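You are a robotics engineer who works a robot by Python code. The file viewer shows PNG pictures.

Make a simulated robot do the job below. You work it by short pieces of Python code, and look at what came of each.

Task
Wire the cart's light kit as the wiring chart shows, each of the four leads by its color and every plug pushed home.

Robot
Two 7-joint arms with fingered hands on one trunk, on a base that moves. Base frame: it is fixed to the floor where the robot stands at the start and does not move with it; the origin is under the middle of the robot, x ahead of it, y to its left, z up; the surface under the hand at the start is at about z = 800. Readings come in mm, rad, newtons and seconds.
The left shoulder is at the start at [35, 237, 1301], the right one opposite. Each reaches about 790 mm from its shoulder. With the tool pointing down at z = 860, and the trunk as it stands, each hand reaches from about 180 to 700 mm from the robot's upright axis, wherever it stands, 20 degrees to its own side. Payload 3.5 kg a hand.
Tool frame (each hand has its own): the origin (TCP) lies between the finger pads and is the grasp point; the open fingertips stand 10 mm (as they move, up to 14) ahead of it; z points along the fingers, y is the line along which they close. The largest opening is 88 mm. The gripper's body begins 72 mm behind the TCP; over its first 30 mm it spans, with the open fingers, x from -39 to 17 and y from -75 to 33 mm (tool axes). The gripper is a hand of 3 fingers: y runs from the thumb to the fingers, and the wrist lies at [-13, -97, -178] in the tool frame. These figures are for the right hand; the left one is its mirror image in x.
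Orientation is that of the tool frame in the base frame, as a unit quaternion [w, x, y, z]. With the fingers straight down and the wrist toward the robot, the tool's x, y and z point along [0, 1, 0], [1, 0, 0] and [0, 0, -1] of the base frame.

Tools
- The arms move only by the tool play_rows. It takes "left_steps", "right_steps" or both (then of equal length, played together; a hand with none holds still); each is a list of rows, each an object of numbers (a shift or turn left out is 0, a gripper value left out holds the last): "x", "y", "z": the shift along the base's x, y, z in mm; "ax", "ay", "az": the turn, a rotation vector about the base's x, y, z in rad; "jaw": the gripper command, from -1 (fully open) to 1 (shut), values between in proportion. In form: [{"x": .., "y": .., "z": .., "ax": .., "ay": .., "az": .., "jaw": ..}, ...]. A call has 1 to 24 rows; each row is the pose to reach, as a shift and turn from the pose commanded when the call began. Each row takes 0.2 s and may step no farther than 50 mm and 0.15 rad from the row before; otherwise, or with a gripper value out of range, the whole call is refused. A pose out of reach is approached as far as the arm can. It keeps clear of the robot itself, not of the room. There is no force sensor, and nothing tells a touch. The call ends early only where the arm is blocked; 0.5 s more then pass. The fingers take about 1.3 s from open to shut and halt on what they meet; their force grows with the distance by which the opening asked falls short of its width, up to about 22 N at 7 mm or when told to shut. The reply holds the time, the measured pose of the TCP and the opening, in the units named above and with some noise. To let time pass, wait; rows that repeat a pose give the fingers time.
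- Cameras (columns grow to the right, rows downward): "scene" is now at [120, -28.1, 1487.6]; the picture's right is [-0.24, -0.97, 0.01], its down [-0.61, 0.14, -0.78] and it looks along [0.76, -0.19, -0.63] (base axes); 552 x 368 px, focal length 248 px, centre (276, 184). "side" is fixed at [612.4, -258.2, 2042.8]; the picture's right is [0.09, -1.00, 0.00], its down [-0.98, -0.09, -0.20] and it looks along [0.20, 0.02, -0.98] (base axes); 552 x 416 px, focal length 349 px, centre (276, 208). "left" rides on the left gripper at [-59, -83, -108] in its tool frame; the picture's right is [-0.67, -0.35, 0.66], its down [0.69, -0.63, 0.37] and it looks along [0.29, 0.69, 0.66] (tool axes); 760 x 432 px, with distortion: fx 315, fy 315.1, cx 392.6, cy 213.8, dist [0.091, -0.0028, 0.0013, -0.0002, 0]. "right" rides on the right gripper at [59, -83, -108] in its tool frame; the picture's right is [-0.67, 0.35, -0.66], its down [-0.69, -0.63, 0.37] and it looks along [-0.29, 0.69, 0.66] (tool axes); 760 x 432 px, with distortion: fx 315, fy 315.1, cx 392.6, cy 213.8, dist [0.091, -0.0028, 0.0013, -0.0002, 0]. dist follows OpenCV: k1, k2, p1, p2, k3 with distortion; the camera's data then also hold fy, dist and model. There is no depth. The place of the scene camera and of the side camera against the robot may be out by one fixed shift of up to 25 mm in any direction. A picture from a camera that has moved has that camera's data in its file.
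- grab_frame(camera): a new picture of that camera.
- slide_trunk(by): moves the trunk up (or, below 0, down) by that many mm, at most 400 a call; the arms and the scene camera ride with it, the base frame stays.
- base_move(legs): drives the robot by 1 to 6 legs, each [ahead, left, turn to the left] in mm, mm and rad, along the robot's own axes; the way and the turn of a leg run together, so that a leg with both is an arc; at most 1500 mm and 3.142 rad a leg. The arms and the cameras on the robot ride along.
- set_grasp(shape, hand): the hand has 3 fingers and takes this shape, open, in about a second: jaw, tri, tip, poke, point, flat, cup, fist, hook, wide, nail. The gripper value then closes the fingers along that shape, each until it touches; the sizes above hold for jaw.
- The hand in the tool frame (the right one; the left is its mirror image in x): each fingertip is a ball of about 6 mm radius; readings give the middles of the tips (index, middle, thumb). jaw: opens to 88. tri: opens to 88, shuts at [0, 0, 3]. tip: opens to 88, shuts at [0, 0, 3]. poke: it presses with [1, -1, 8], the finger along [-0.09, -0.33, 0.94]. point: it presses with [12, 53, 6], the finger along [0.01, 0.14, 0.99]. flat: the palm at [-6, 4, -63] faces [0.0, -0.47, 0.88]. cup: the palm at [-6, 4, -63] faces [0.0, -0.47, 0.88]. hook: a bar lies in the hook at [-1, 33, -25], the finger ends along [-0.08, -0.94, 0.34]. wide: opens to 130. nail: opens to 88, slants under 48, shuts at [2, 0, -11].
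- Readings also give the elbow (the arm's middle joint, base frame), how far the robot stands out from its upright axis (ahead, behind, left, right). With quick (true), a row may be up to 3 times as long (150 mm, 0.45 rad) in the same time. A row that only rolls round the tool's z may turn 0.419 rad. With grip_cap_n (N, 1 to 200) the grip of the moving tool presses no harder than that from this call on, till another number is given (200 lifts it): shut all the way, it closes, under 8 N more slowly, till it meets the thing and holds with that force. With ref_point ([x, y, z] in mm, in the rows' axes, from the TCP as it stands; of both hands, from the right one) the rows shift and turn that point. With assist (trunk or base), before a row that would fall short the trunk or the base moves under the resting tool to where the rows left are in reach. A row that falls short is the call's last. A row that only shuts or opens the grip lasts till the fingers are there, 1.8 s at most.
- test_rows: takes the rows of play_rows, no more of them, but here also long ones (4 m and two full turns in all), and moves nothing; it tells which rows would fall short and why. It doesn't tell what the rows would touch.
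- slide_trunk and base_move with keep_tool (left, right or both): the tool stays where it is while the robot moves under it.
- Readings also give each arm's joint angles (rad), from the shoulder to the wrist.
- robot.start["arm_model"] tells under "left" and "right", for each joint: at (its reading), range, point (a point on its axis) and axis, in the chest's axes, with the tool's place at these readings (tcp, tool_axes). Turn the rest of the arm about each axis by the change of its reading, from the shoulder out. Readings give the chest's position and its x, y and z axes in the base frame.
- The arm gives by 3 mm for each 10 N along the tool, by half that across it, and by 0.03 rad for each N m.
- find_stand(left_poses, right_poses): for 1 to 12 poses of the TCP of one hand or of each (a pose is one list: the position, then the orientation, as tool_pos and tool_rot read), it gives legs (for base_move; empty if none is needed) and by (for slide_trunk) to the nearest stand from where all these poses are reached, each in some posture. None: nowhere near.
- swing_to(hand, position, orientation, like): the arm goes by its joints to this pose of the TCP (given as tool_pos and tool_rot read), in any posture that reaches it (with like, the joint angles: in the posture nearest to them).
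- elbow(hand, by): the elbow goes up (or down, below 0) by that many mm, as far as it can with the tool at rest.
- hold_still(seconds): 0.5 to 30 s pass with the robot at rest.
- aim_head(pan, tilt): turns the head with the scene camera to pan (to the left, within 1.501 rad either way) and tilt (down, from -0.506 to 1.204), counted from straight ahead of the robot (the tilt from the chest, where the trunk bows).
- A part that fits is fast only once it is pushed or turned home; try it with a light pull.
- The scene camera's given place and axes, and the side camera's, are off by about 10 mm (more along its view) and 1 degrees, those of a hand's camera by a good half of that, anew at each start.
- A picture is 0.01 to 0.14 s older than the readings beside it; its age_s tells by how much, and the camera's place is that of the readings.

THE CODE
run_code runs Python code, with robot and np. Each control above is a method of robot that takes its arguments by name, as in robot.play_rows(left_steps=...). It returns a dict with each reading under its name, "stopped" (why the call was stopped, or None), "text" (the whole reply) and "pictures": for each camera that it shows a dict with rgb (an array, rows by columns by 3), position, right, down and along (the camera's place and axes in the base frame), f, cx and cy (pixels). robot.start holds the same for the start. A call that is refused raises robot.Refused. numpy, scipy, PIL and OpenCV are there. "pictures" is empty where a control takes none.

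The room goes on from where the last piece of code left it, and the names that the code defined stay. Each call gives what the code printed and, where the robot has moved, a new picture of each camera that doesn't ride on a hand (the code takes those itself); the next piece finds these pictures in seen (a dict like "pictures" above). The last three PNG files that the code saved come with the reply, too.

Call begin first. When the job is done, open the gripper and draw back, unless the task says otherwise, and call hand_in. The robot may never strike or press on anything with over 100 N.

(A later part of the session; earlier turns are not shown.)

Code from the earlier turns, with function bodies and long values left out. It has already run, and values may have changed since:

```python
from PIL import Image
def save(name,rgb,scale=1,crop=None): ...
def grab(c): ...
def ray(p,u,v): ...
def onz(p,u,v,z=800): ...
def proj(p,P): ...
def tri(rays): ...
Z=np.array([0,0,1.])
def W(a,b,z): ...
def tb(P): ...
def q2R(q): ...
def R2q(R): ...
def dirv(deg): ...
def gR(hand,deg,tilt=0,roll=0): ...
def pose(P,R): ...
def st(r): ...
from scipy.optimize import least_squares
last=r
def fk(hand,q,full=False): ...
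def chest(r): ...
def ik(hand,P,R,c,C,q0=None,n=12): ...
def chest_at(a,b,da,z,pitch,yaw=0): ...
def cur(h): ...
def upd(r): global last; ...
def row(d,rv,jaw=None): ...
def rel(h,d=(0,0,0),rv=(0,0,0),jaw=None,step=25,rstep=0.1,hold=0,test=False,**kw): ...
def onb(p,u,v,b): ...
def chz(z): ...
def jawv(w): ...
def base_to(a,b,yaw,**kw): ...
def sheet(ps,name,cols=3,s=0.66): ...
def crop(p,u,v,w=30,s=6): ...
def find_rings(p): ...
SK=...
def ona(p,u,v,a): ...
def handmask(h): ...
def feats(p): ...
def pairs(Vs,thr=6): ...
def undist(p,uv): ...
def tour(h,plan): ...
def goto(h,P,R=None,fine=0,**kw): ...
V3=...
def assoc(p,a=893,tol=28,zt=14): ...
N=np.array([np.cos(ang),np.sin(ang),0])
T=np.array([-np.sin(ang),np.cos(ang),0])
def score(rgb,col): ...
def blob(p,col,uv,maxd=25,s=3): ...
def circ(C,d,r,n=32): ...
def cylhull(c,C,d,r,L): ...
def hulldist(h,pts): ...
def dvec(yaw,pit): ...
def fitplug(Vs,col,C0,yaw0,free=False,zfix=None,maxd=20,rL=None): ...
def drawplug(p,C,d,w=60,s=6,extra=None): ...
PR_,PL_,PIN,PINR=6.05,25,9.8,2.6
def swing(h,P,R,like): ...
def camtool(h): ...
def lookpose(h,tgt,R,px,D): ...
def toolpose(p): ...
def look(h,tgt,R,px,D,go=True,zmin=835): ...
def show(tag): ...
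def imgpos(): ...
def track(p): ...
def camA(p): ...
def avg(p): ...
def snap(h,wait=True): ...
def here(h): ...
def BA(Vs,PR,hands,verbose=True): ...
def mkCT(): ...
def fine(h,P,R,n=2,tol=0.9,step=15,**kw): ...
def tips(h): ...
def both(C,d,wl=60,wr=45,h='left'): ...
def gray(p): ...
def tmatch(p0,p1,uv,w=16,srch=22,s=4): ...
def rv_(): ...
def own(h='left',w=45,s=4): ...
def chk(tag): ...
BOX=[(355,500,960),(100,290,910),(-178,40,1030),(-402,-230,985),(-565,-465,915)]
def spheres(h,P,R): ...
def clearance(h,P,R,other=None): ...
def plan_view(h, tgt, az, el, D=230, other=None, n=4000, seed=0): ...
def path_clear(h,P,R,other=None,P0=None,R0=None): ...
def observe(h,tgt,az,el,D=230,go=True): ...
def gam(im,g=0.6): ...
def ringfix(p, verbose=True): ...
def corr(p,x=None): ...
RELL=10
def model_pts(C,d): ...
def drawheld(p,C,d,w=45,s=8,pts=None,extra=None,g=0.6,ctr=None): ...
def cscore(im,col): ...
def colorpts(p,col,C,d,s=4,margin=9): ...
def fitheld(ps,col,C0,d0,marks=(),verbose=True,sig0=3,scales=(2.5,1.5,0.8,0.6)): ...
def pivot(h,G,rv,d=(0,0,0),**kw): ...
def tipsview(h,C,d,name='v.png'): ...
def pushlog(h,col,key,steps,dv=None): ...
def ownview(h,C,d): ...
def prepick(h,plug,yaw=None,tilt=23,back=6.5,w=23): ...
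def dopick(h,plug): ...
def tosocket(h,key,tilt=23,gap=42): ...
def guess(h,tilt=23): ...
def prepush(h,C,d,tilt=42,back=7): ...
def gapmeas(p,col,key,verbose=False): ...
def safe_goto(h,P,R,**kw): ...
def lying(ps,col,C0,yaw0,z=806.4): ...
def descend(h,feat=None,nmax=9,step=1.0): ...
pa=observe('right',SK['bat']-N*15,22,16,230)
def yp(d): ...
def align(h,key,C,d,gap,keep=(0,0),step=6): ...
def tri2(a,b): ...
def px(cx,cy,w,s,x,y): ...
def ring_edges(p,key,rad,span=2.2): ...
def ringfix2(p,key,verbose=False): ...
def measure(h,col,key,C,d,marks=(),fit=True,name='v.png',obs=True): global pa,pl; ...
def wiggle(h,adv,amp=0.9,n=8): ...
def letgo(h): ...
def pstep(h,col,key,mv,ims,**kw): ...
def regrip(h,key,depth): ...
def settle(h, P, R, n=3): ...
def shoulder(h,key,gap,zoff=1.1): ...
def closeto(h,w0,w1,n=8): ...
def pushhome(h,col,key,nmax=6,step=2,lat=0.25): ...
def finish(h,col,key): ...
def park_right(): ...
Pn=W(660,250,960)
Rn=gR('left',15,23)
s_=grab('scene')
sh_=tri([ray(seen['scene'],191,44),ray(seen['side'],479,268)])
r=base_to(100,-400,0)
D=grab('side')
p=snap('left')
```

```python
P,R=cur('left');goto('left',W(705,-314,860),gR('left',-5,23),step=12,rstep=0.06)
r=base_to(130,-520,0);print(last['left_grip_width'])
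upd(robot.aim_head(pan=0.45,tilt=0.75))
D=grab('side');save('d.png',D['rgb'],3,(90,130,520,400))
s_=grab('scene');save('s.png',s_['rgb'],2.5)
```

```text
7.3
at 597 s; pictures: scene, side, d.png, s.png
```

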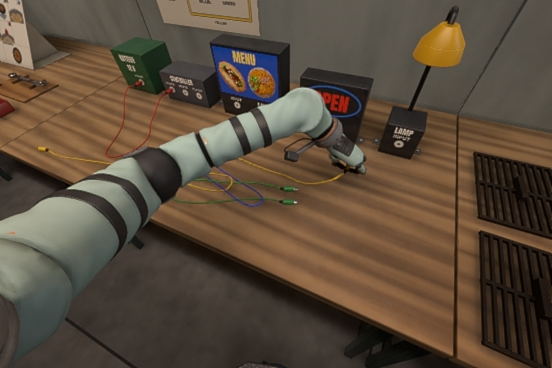

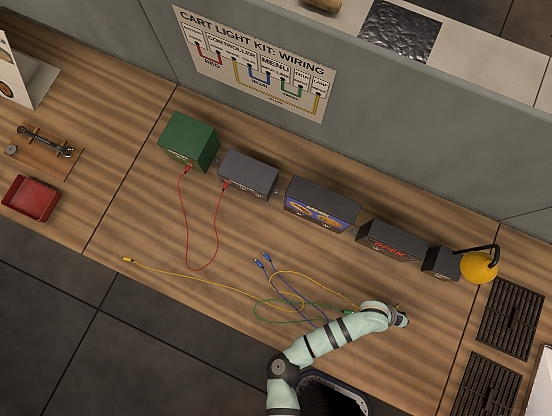

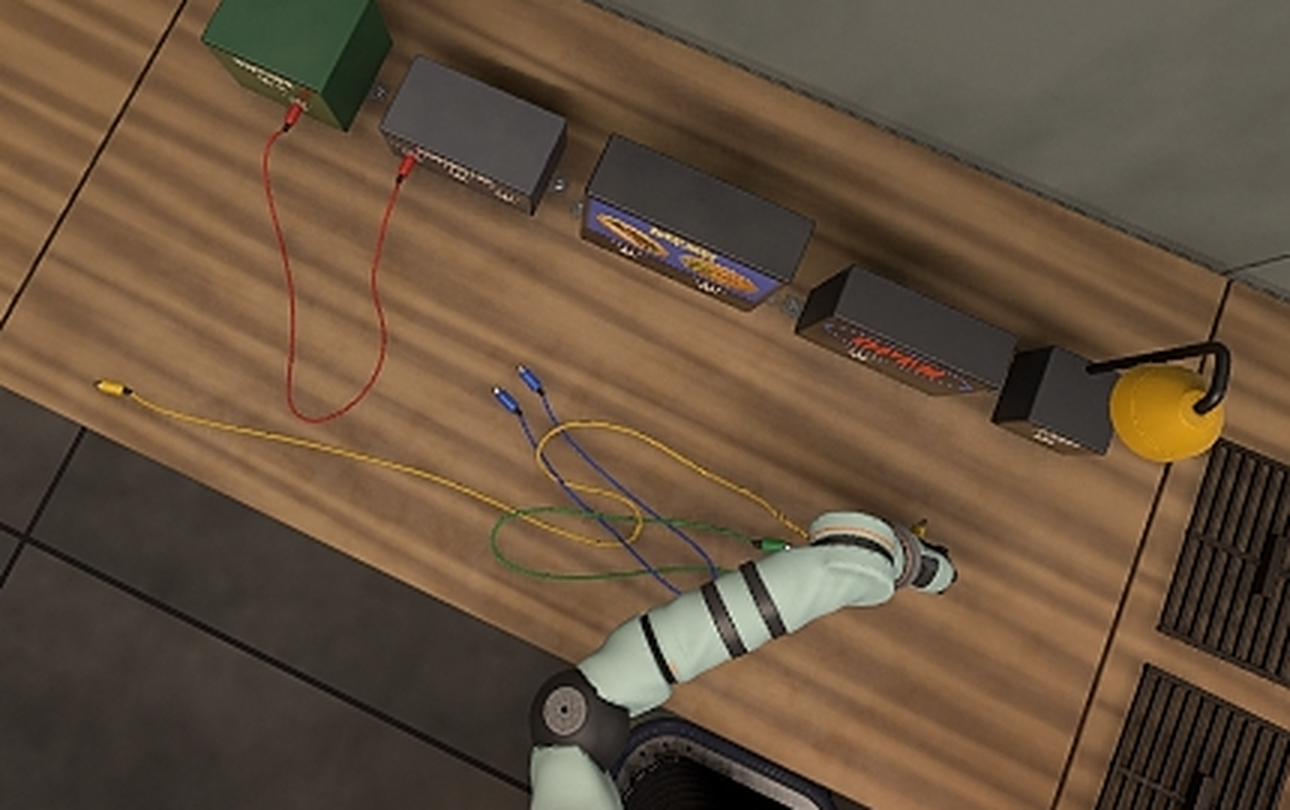

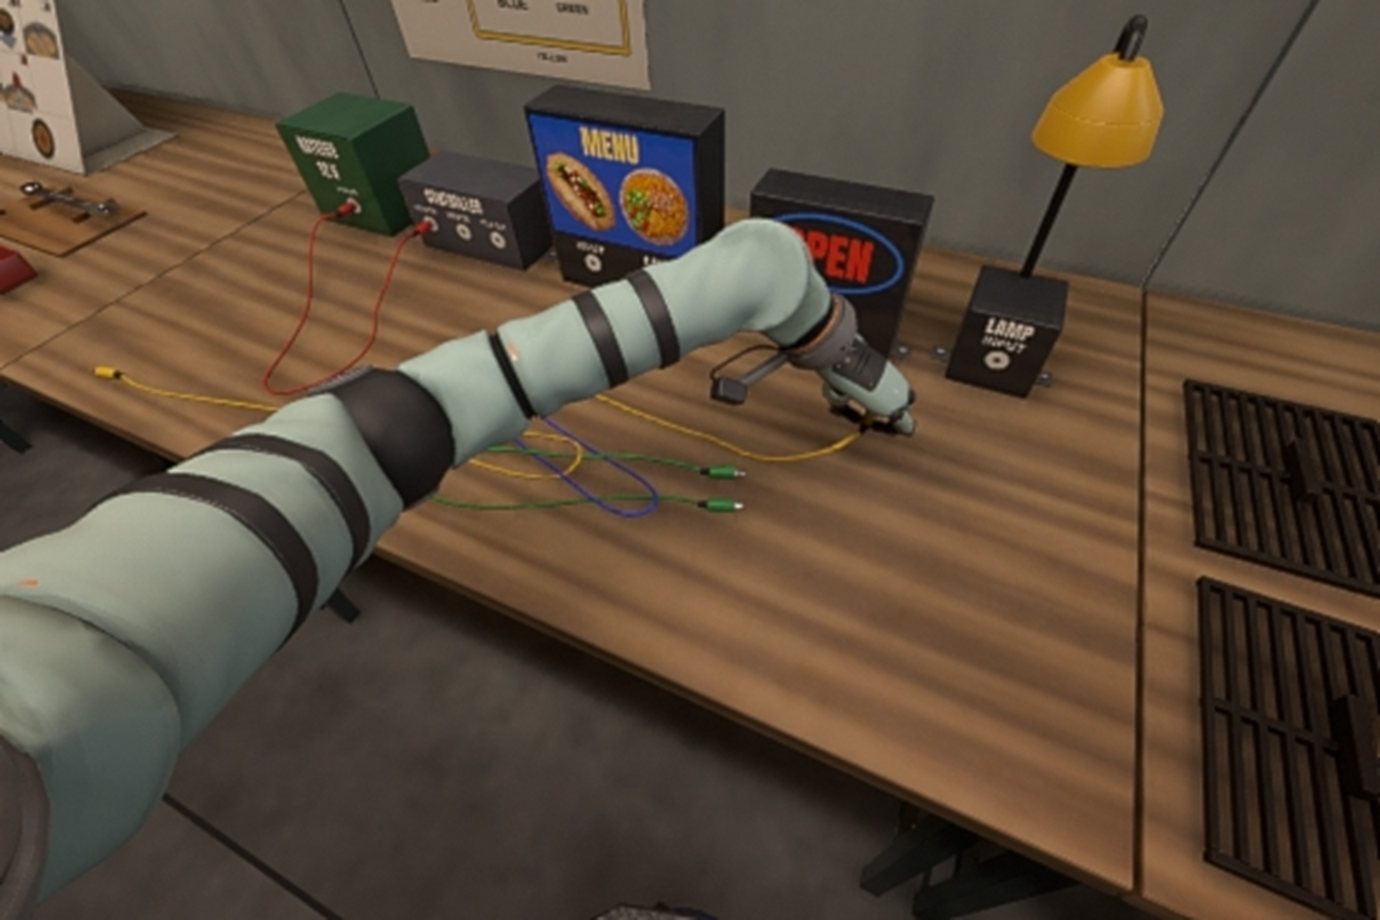

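```python
rel('left',-N*25+T*20,step=12)
r=base_to(203,-635,0);st(r)
upd(robot.aim_head(pan=0.2,tilt=0.75))
BOX.append((-580,-465,1200))  # lamp post and shade
def clearance(h,P,R,other=None):
    S,r=spheres(h,P,R);a=S@N;b=S@T;z=S[:,2]
    cl=np.min(z-r-np.where(b<-640,830,812))
    for b0,b1,zt in BOX[:5]:
        d=np.sqrt(np.maximum(890-a,0)**2+np.maximum(np.maximum(b0-b,b-b1),0)**2+np.maximum(z-zt,0)**2)-r;cl=min(cl,d.min())
    cl=min(cl,(np.linalg.norm(S-W(920,-523,1095),axis=1)-r-70).min(),(np.hypot(a-950,b+520)-r-20).min())
    if other is not None:
        S2,r2=other;cl=min(cl,(np.linalg.norm(S[:,None]-S2[None],axis=2)-r[:,None]-r2[None]).min())
    return cl
SK['la']=W(888.8,-520,846)
Vl=[]
for az,el,D_ in [(55,30,270),(22,16,230)]:
    p=observe('right',SK['la']-N*15,az,el,D_)
    if p is not None: p['rings']=find_rings(p);Vl.append(p);print([ona(corr(p),*o['uv'],888.8) for o in p['rings']])
sheet(Vl,'v.png',2,1)
```

```text
left tb [ 780.47 -530.54  861.9 ] w 7.3 q [0.972, 0.731, -0.731, 1.494, 1.737, -1.204, -0.796] elb [ 500.71 -251.15 1010.6 ]
right tb [ 624.42 -841.05 1020.5 ] w 2.9 q [0.843, 1.346, -0.389, 2.299, 1.855, -1.484, 0.827] elb [  404.31 -1145.23  1121.3 ]
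base [ 203.24 -637.75] -0.337 chest [ 219.   -638.29 1145.4 ] pitch -7.885854535985181 [[0.9339, -0.3267, -0.1456], [0.3303, 0.9439, 0.0005], [0.1372, -0.0486, 0.9893]] [-223.0, 232.0] [588.0, 251.0, 460.0, 579.0] stopped None t 600.6
view [ 798.44 -653.92  877.22] px [397. 100.] clear 32 32 reach 490
[array([ 888.8 , -524.51,  845.93])]
view [ 921.92 -641.61  922.41] px [250.  71.] clear 46 39 reach 551
goto err right [-0.22 -4.   -3.71] 0.39948727622479824
[array([ 888.8 , -527.24,  846.45])]
at 610 s; pictures: scene, side, v.png
```

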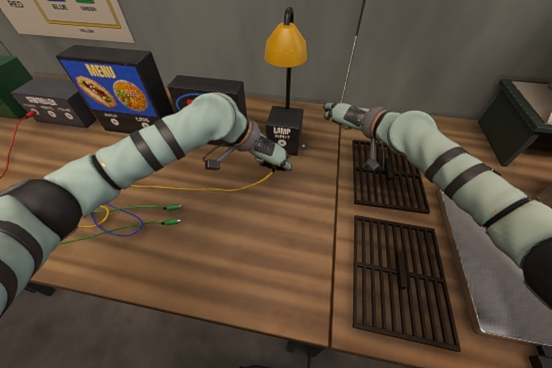

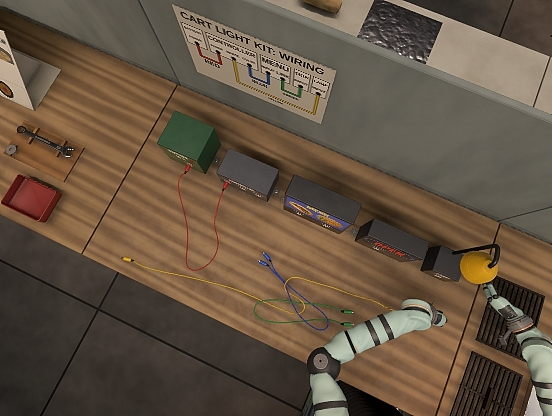

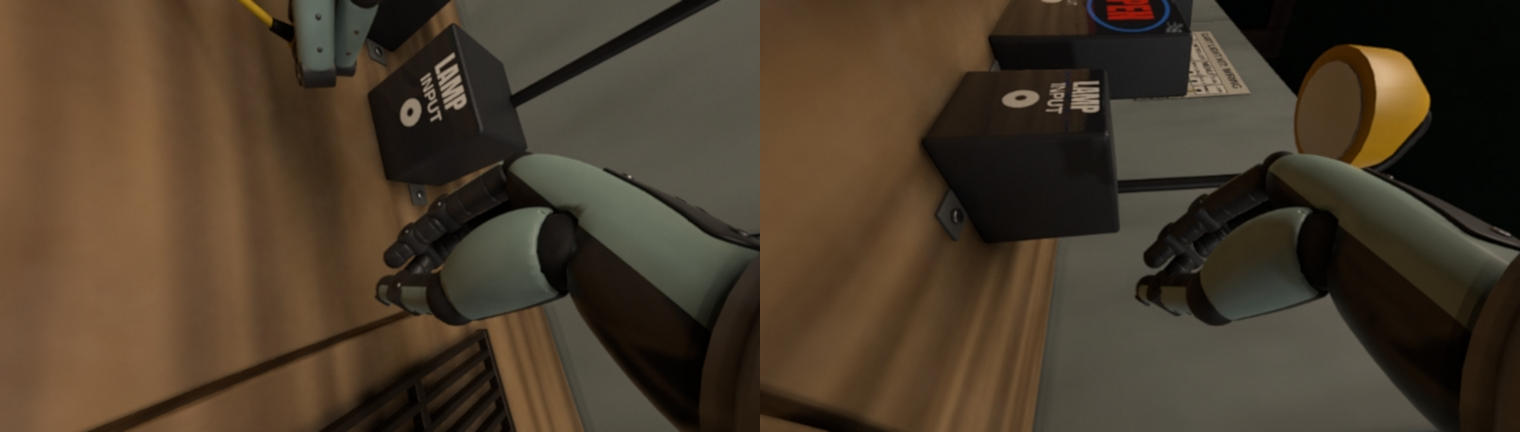

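```python
pl=snap('left');pl['rings']=find_rings(pl);print([ona(corr(pl),*o['uv'],890) for o in pl['rings']])
rays=[ray(corr(p),*p['rings'][0]['uv']) for p in Vl]+[ray(corr(V3[4]),*V3[4]['obs']['la']['uv'])]
rays+=[ray(corr(pl),*o['uv']) for o in pl['rings'] if abs(ona(corr(pl),*o['uv'],890)[1]+523)<10]
X,e=tri(rays);print(tb(X),e);SK['la']=X
tosocket('left','la',gap=46)
C,d=guess('left',15);C,d=measure('left','yellow','la',C,d)
```

```text
[]
[ 890.61 -523.25  844.77] [np.float64(0.12811215394025535), np.float64(0.5053075201023167), np.float64(0.46036247046989687)]
ring: few edges 8
ring right 72 [-0.48 -0.52 -0.17] 0.09
held [ 852.55 -523.79  843.53] yaw,pitch [6.92 8.58] tip [ 874.44 -521.13  846.86] sd [0.16 0.22 0.15 1.58 0.87]
tip-socket [-16.17   2.12   2.09] w 7.0 tool [ 851.38 -524.27  836.82]
at 613 s; pictures: scene, side, v.png
```

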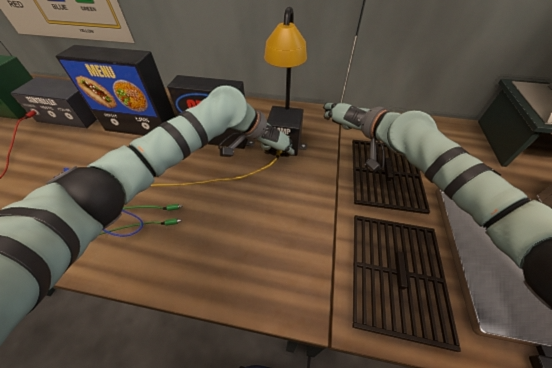

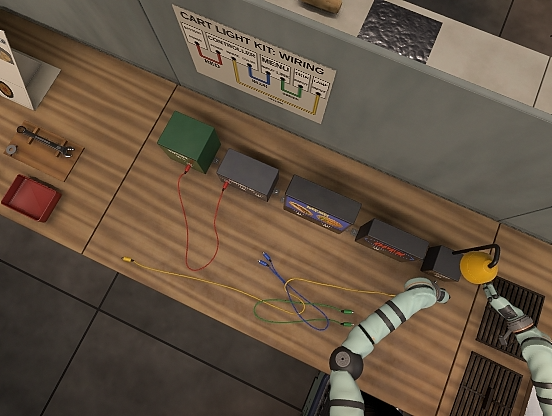

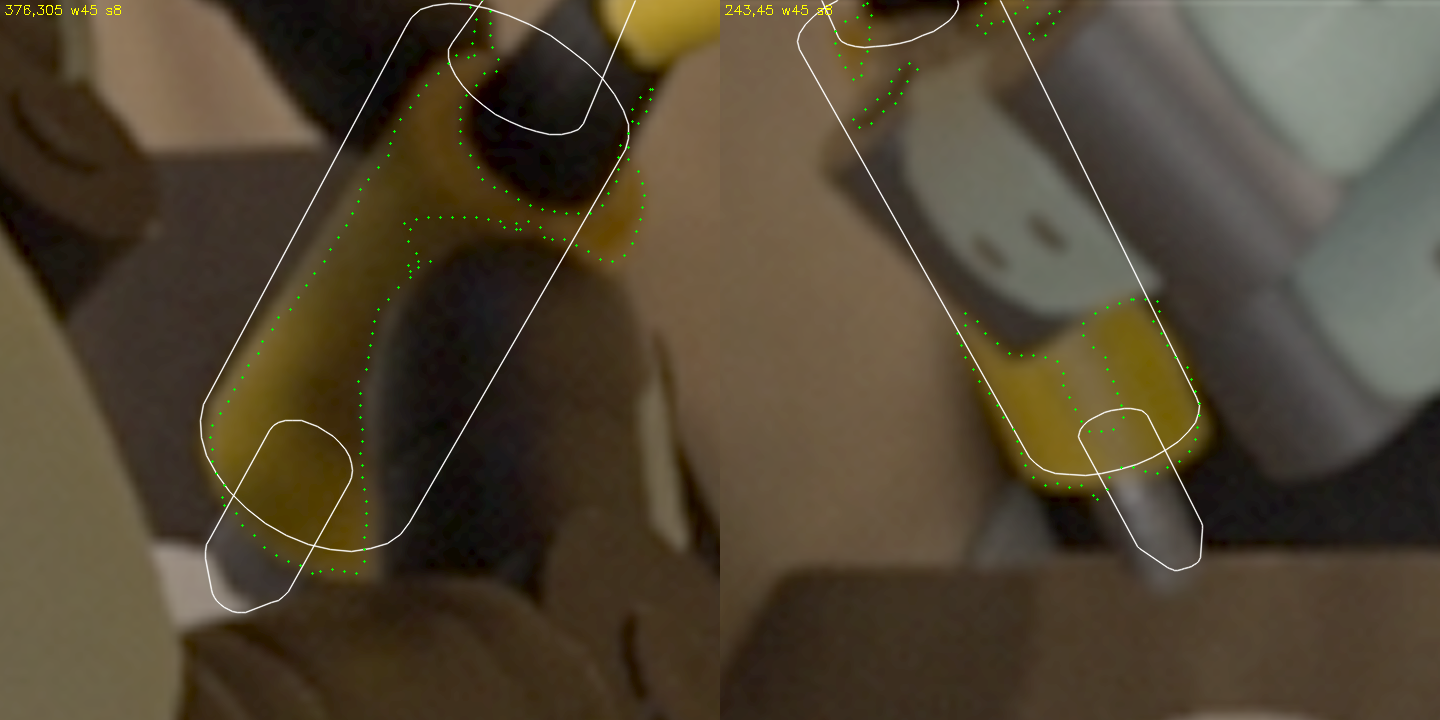

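```python
def cscore(im,col):
    R_,G_,B_=im[...,0],im[...,1],im[...,2]
    if col=='red': return R_-1.5*G_
    if col=='blue': return B_-R_
    if col=='green': return G_-R_
    return np.maximum(G_-2.4*B_,-6)
def model_pts(C,d): return dict(tip=C+d*(PL_/2+PIN),ball=C+d*(PL_/2+PIN-2.5),front=C+d*PL_/2,rear=C-d*PL_/2,rel=C-d*(PL_/2+RELL))
def show2(C,d,key,pts=(None,None),name='v.png'):
    Image.fromarray(np.hstack([drawheld(pl,C,d,pts=pts[0],extra=[SK[key]],ctr=C+d*6),drawheld(pa,C,d,45,8,pts=pts[1],extra=[SK[key]],ctr=C+d*8)])).save(name)
mk=[(0,'ball',px(376,305,45,8,255,562)),(1,'ball',px(243,45,45,8,1160,555))]
ball=tri2(mk[0][2],mk[1][2]);print(tb(ball[0]),ball[1])
d=dvec(-2,8);C=ball[0]-d*19.8
C,d,pts=fitheld([pl,pa],'yellow',C,d,mk);show2(C,d,'la',pts)
```

```text
[ 873.64 -522.16  845.58] [np.float64(0.07399181337824555), np.float64(0.0739918133783229)]
held [ 853.81 -522.34  843.09] yaw,pitch [0.63 7.46] tip [ 875.92 -522.09  845.98] sd [0.12 0.16 0.17 0.61 0.66]
at 613 s; pictures: v.png
```

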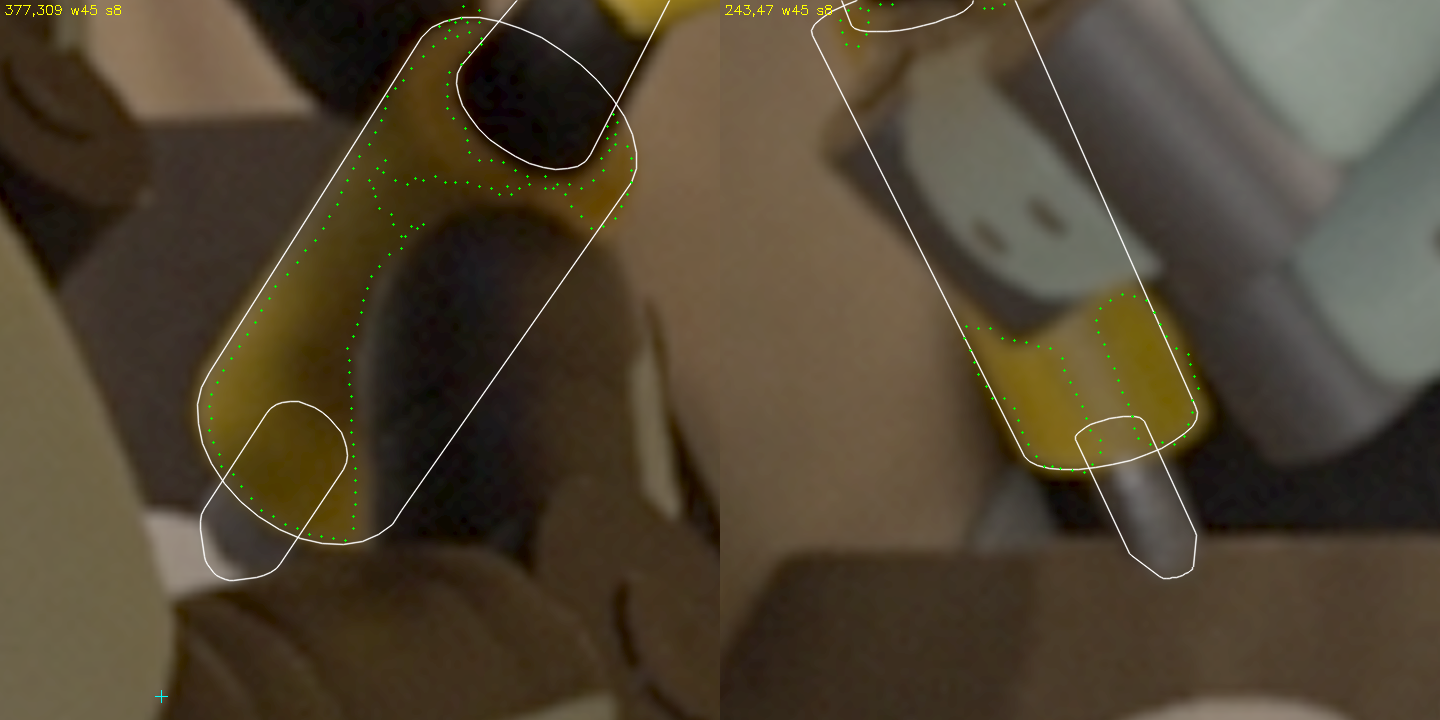

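```python
C,d=align('left','la',C,d,3.5,keep=(0,1.5))
C,d=measure('left','yellow','la',C,d)
```

```text
move [10.35 -0.88  1.38] [ 0.02  5.96 -0.63]
ring left 14 [-0.25  0.9   0.  ] 0.18
ring right 70 [-0.61 -0.67  0.  ] 0.12
held [ 864.54 -523.51  843.97] yaw,pitch [-6.07 -1.34] tip [ 886.7  -525.87  843.45] sd [0.13 0.13 0.1  0.75 0.62]
tip-socket [-3.91 -2.62 -1.32] w 7.0 tool [ 862.68 -526.05  837.46]
at 615 s; pictures: scene, side, v.png
```

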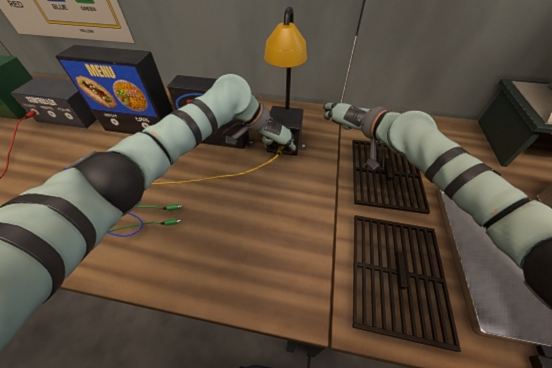

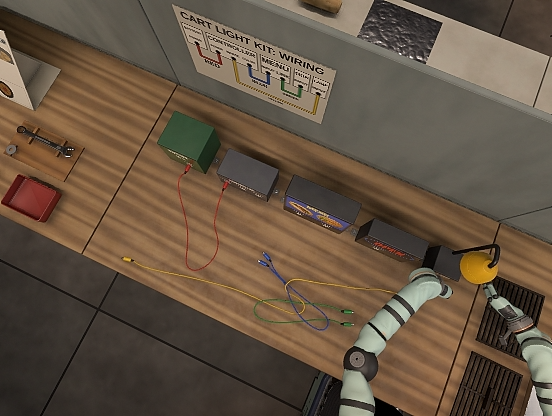

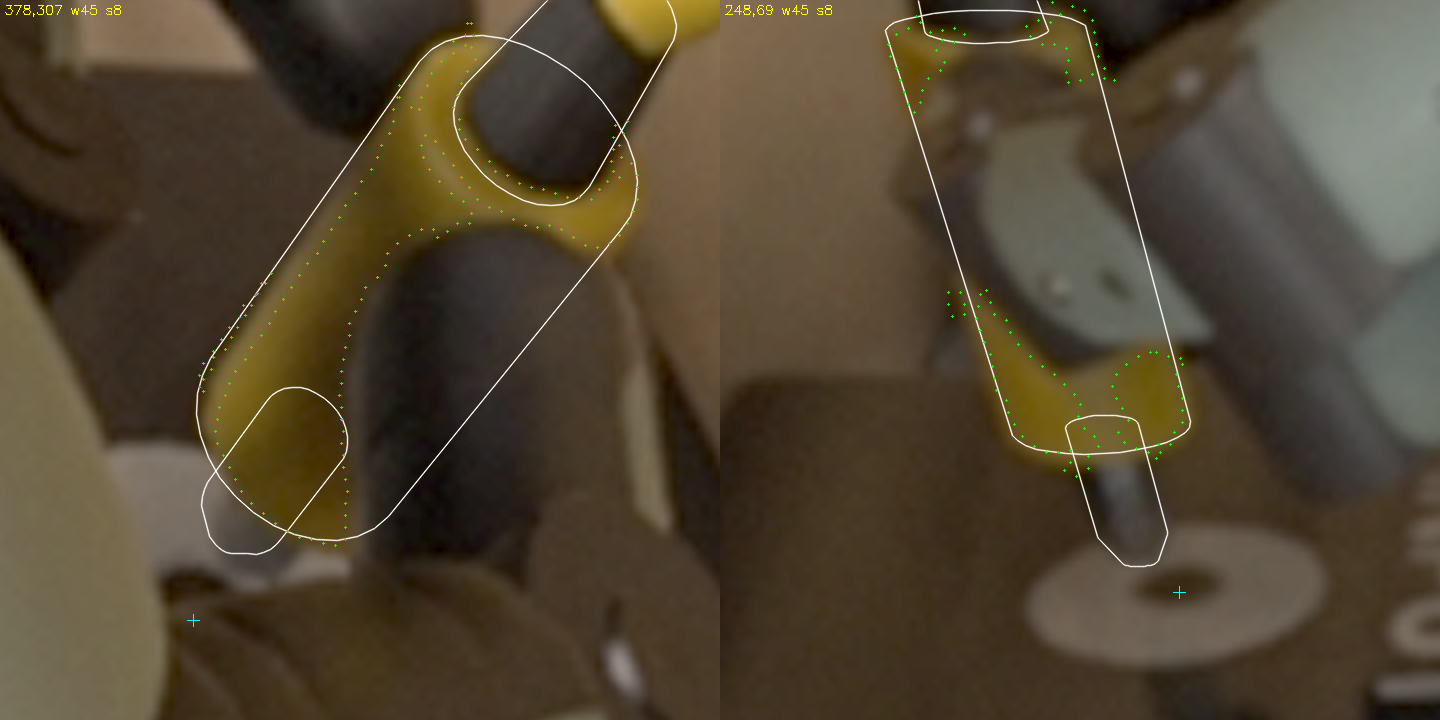

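```python
mk=[(0,'ball',px(378,307,45,8,252,533)),(1,'ball',px(248,69,45,8,1135,532))]
ball=tri2(mk[0][2],mk[1][2]);print(tb(ball[0]-SK['la']),ball[1])
C,d,pts=fitheld([pl,pa],'yellow',C,d,mk)
C,d=align('left','la',C,dvec(yp(d)[0]*0.6,yp(d)[1]),1.5,keep=(0,0.5),step=2)
C,d=measure('left','yellow','la',C,d)
```

```text
[-5.5  -1.23 -1.47] [np.float64(0.08183812371617687), np.float64(0.08183812371635542)]
held [ 864.99 -523.42  843.94] yaw,pitch [-3.44 -1.15] tip [ 887.25 -524.76  843.49] sd [0.12 0.14 0.11 0.56 0.45]
move [2.12 0.06 0.55] [-0.02 -1.65  2.06]
ring left 19 [0.62 1.53 0.  ] 0.06
ring right 72 [-0.61 -0.68  0.  ] 0.05
held [ 863.98 -518.9   838.96] yaw,pitch [ 10.88 -12.88] tip [ 885.32 -514.8   833.99] sd [1.47 2.1  1.86 7.71 5.77]
tip-socket [ -5.29   8.46 -10.78] w 6.3 tool [ 862.7  -525.15  839.58]
at 617 s; pictures: scene, side, v.png
```

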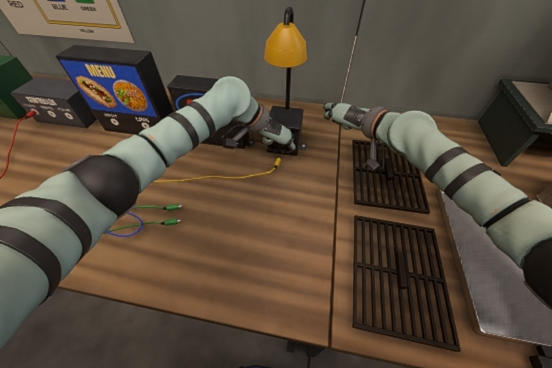

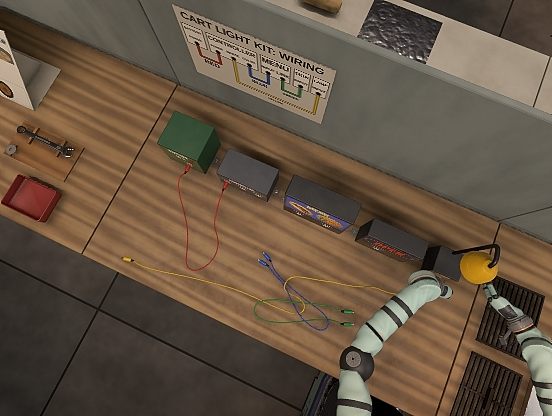

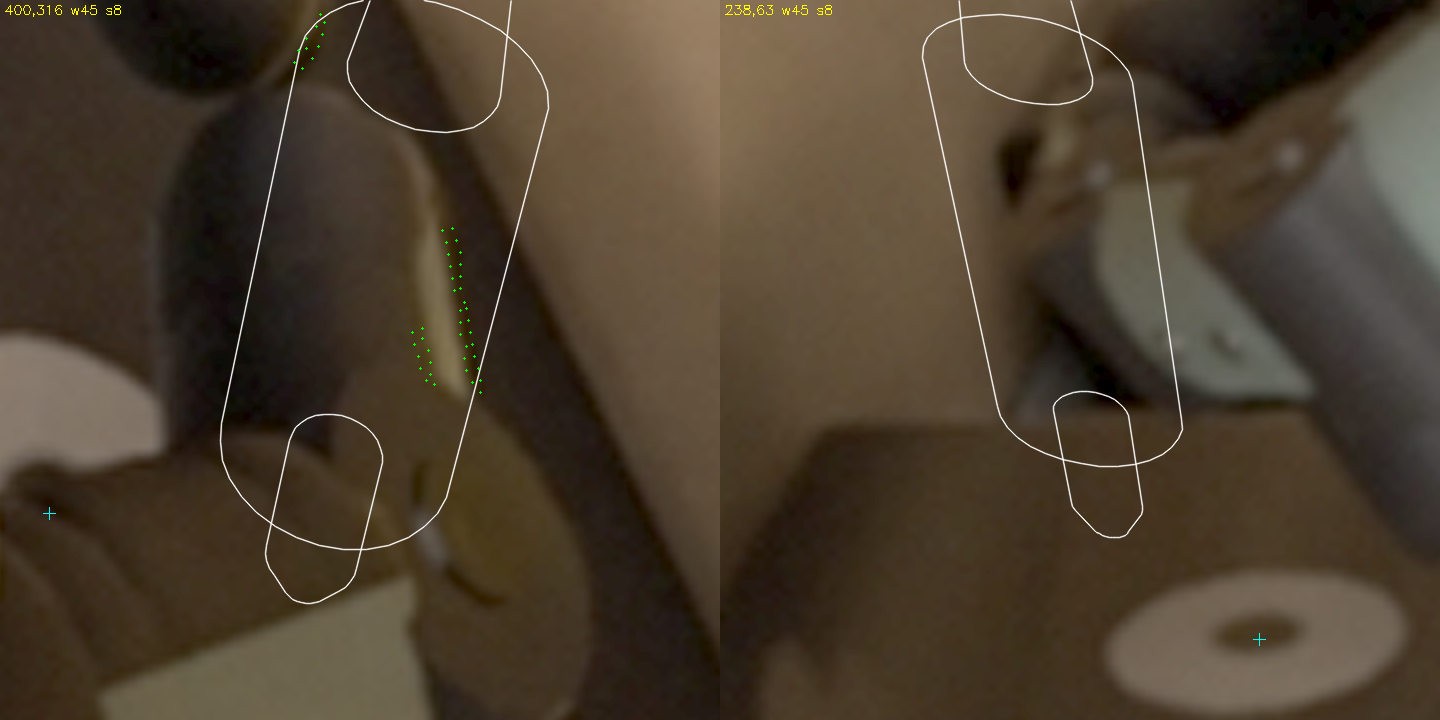

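```python
rel('left',-N*45+Z*15)
rel('left',jaw=jawv(36),grip_cap_n=200)
p1=snap('left');save('l.png',gam(p1['rgb'],0.8),1.5)
print(tb(onz(seen['scene'],278,163,806)))
```

```text
[ 848.59 -509.62  806.  ]
at 619 s; pictures: scene, side, l.png
```

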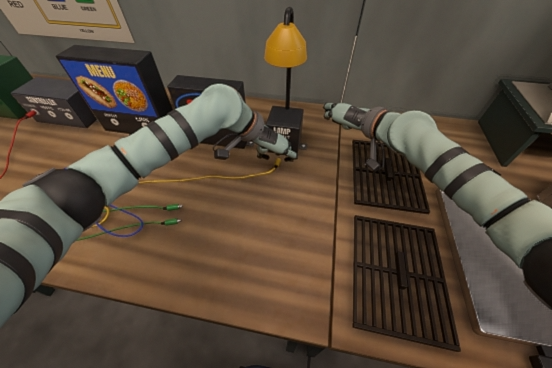

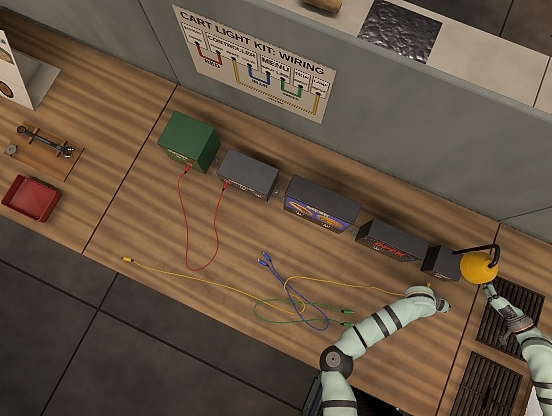

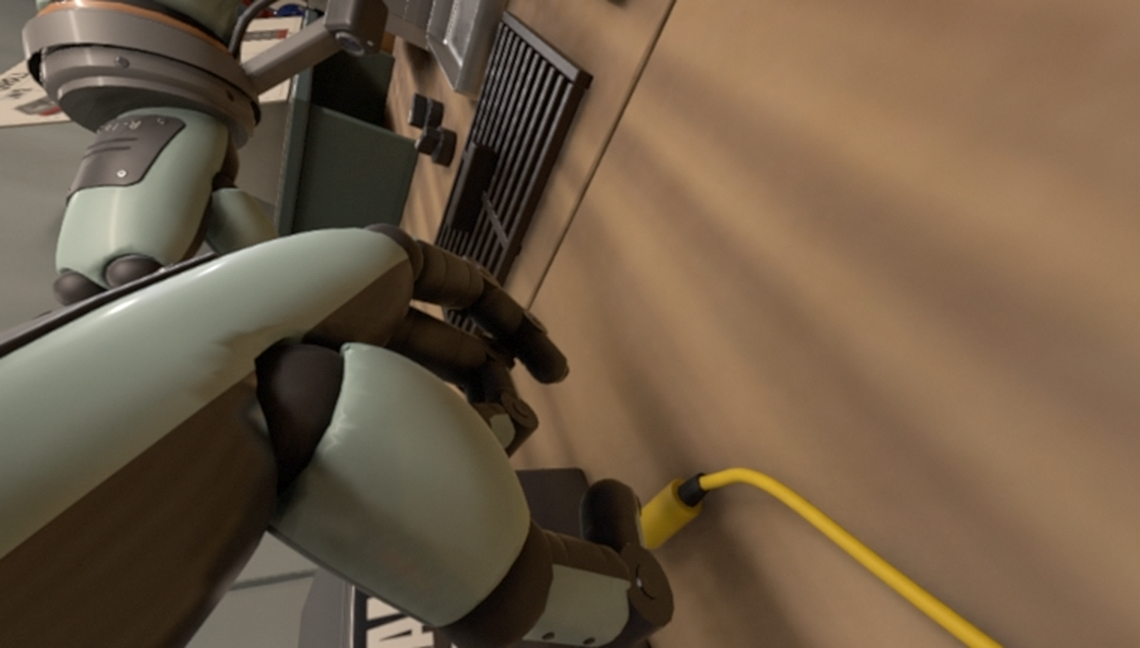

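```python
def score(rgb,col):
    im=np.asarray(rgb).astype(np.float32);R_,G_,B_=im[...,0],im[...,1],im[...,2];S=R_+G_+B_+15
    if col=='blue': return (B_-R_)/S,0.10
    if col=='green': return (G_-R_)/S,0.09
    if col=='red': return (R_-1.7*G_)/S,0.09
    if col=='yellow': return (G_-2.3*B_)/S,0.03
Vq=tour('left',[((840,-490,850),0,18,0),((845,-508,838),0,22,0)])
C0=onz(corr(p1),668/1.5,512/1.5,806.4);print(tb(C0))
Y1=lying(Vq,'yellow',C0,-5)
sheet(Vq,'v0.png',2,1)
```

```text
[ 849.18 -519.43  806.4 ]
yellow 2 [ 849.72 -516.36  806.4 ] yaw,pitch [14.07  0.  ] r,L 6.2 25 med 3.0
at 622 s; pictures: scene, side, v.png, v0.png
```

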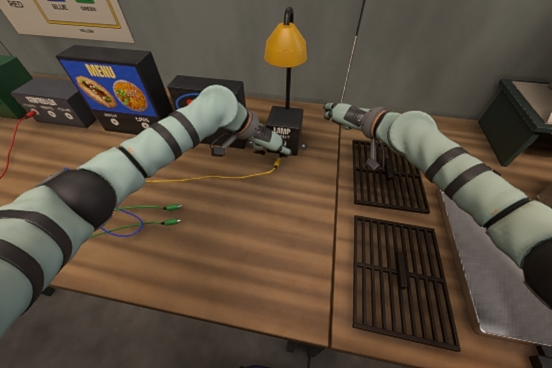

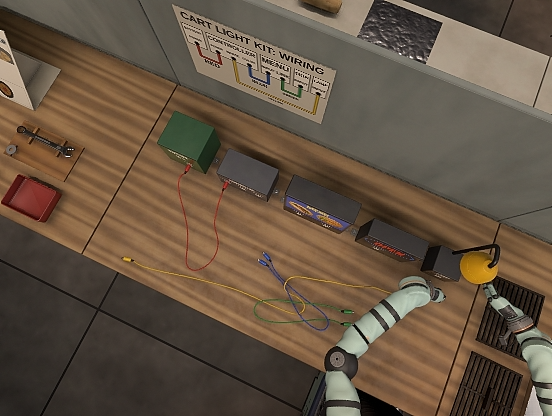

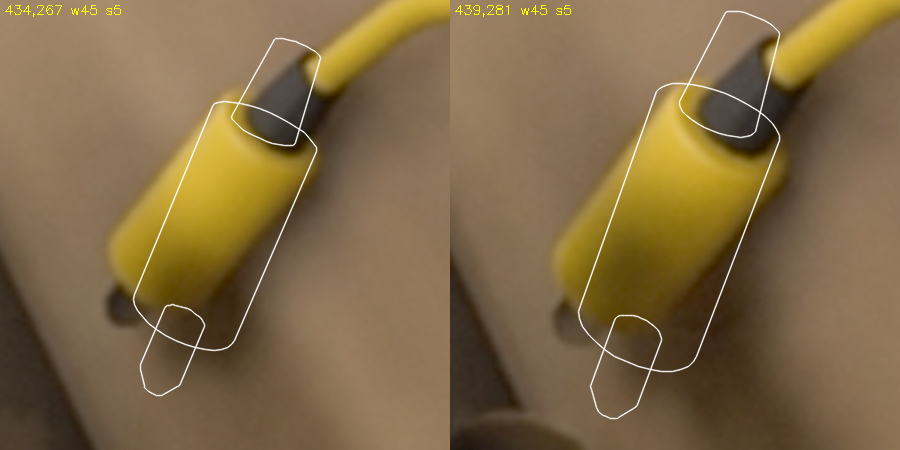

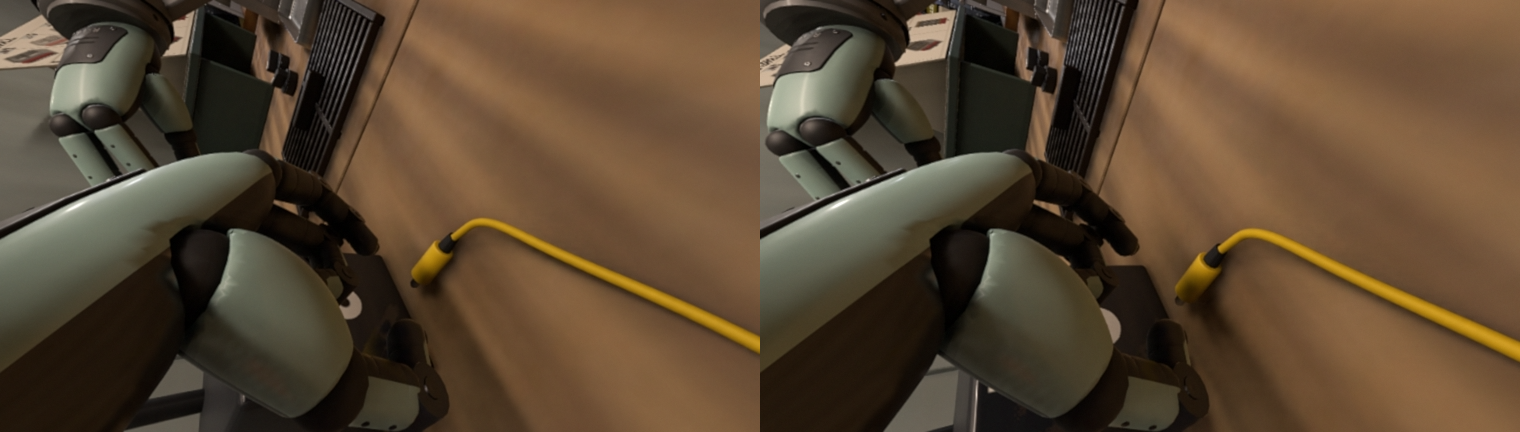

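```python
def lying_marks(ps,marks,z=806.3):
    # marks: (view, name, pixel)
    P=[onz(corr(ps[i]),*uv,z) for i,k,uv in marks];C0=np.mean(P,0)
    b=[p for p,m in zip(P,marks) if m[1] in('ball','front')][0];r_=[p for p,m in zip(P,marks) if m[1] in('rear','rel')][0]
    y0=yp((b-r_)/np.linalg.norm(b-r_))[0]
    def f(x):
        mp=model_pts(np.array([x[0],x[1],z]),dirv(x[2]));return np.concatenate([proj(corr(ps[i]),mp[k])[0]-uv for i,k,uv in marks])
    so=least_squares(f,[C0[0],C0[1],y0]);C=np.array([so.x[0],so.x[1],z]);d=dirv(so.x[2]);print(tb(C),so.x[2],so.fun)
    Image.fromarray(np.hstack([drawheld(p,C,d,45,5) for p in ps])).save('v.png');return C,d,so.x[2]
Y1=lying_marks(Vq,[(0,'ball',px(434,267,45,5,123,305)),(0,'rear',px(434,267,45,5,275,128)),(1,'ball',px(439,281,45,5,575,322)),(1,'rear',px(439,281,45,5,737,128))])
i0=prepick('left',Y1,back=5,w=23,tilt=25)
Image.fromarray(i0).save('v0.png')
```

```text
[ 849.29 -518.77  806.3 ] -6.0372833222092 [ 1.14  0.73  0.15  1.49  0.51 -1.26 -1.19 -0.65]
fine left 1 [-0.82  0.07 -0.35] 0.43
fine left 1 [0.71 0.35 0.29] 0.16
[array([ -1.17, -18.72,   0.52]), array([ 2.94, 18.15,  1.6 ])]
at 627 s; pictures: scene, side, v.png, v0.png
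```

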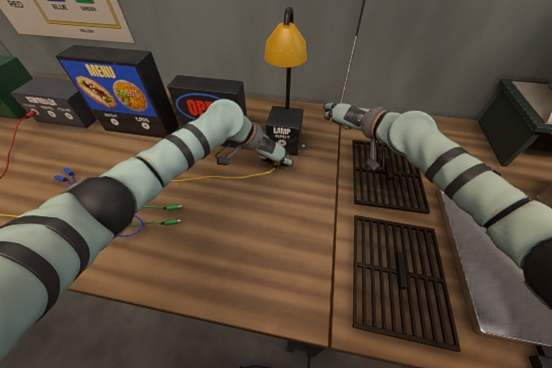

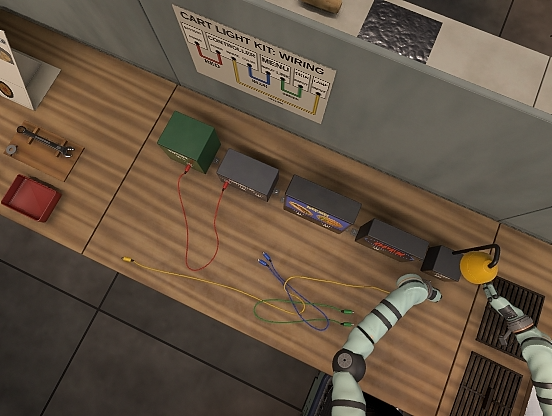

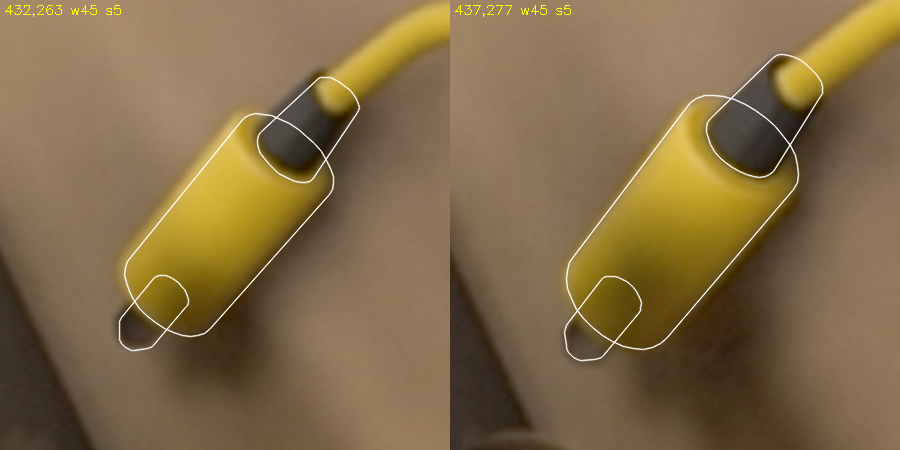

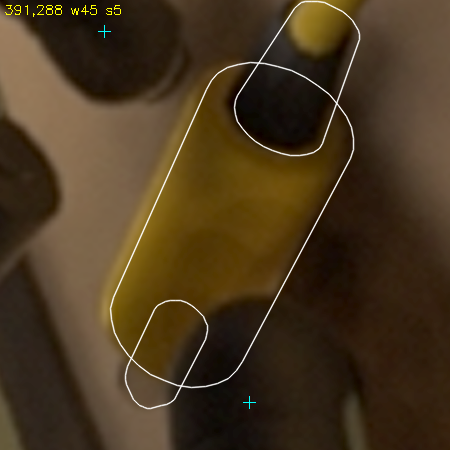

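```python
rel('left',-0.7*T-1.0*Z,hold=1)
ims=dopick('left',Y1);Image.fromarray(np.hstack(ims)).save('v0.png')
rel('left',jaw=1,grip_cap_n=8)
tosocket('left','la',tilt=25,gap=38)
C,d=guess('left',24);C,d=measure('left','yellow','la',C-d*1.5,d)
```

```text
1 z 810.1 index [ 0.03 -0.05] thumb [ 0.32 -0.06]
2 z 809.5 index [-0.31 -0.39] thumb [ 0.51 -0.28]
3 z 807.7 index [-5.02 -6.73] thumb [ 0.69 -0.01]
7.7 [[-3.1, 9.3, -10.4], [7.3, -2.8, -46.8], [-2.3, -11.6, -11.9]]
7.9 [[-3.1, 9.3, -10.4], [7.3, -2.8, -46.8], [-2.3, -11.6, -11.9]]
ring: few edges 12
ring right 72 [-0.46 -0.53 -0.15] 0.17
held [ 854.2  -521.68  845.22] yaw,pitch [1.27 3.32] tip [ 876.46 -521.18  846.51] sd [0.14 0.19 0.19 1.29 1.02]
tip-socket [-14.15   2.07   1.74] w 5.8 tool [ 854.89 -523.37  838.43]
at 637 s; pictures: scene, side, v0.png, v.png
```

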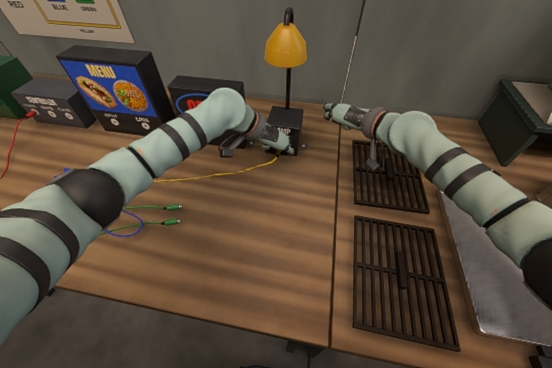

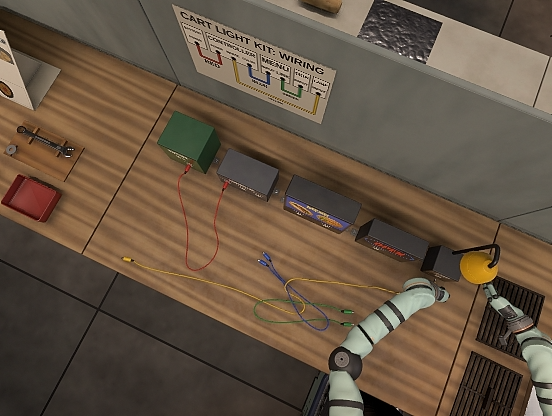

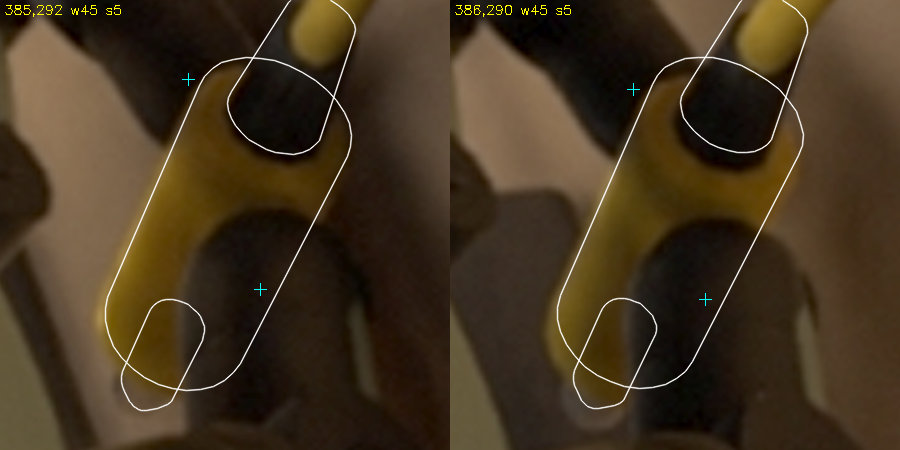

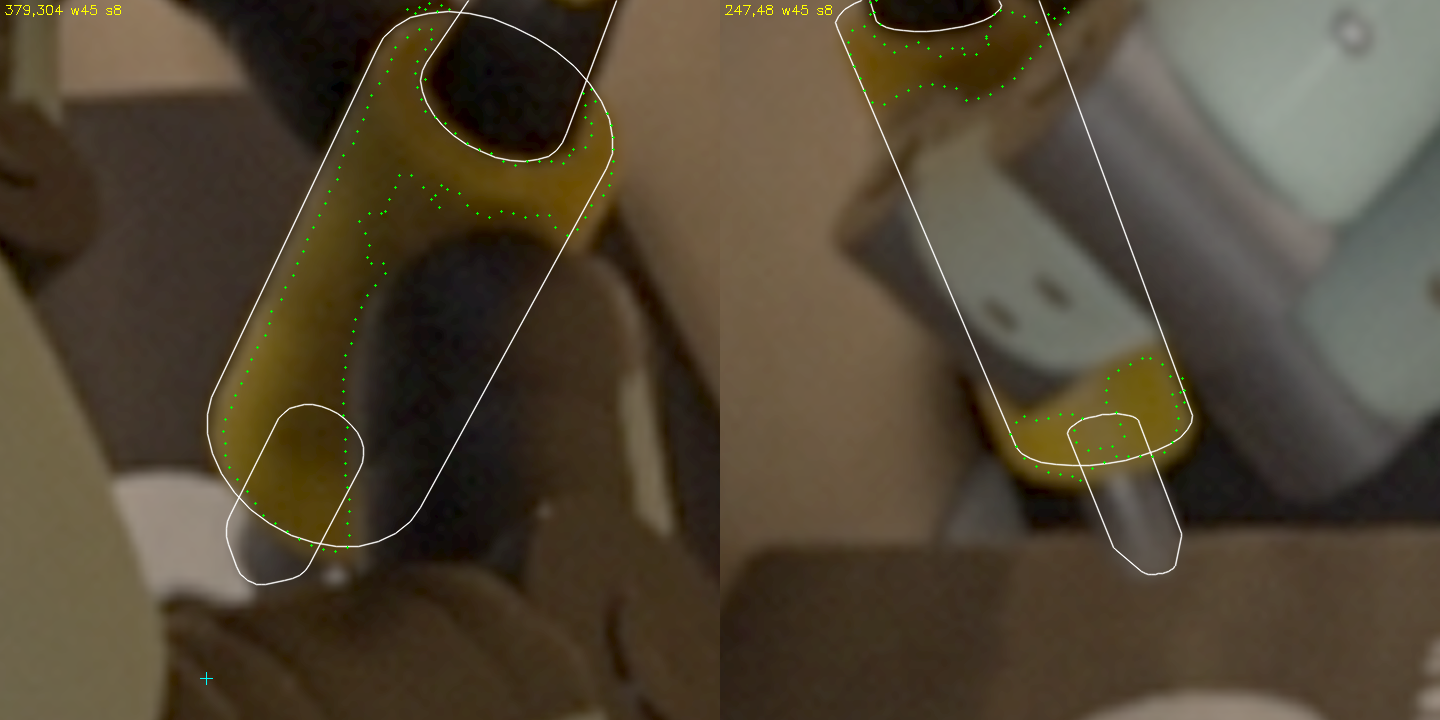

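```python
mk=[(0,'ball',px(379,304,45,8,279,556)),(1,'ball',px(247,48,45,8,1142,553))]
ball=tri2(mk[0][2],mk[1][2]);print(tb(ball[0]-SK['la']),ball[1])
C,d,pts=fitheld([pl,pa],'yellow',C,d,mk)
C,d=align('left','la',C,d,3.0,keep=(0,1))
C,d=measure('left','yellow','la',C,d)
```

```text
[-14.98   2.37   0.84] [np.float64(0.0072924944979100405), np.float64(0.0072924944977952955)]
held [ 855.35 -522.    844.47] yaw,pitch [3.57 3.78] tip [ 877.56 -520.62  845.94] sd [0.13 0.19 0.14 0.62 0.48]
move [ 9.58 -1.2  -0.06] [ 0.06  2.78 -3.56]
ring: few edges 8
ring right 67 [-0.66 -0.64  0.  ] 0.08
held [ 865.68 -522.38  844.58] yaw,pitch [0.94 0.13] tip [ 887.98 -522.02  844.62] sd [0.13 0.16 0.12 1.05 0.73]
tip-socket [-2.63  1.24 -0.14] w 5.7 tool [ 866.62 -524.84  837.95]
at 638 s; pictures: scene, side, v.png
```

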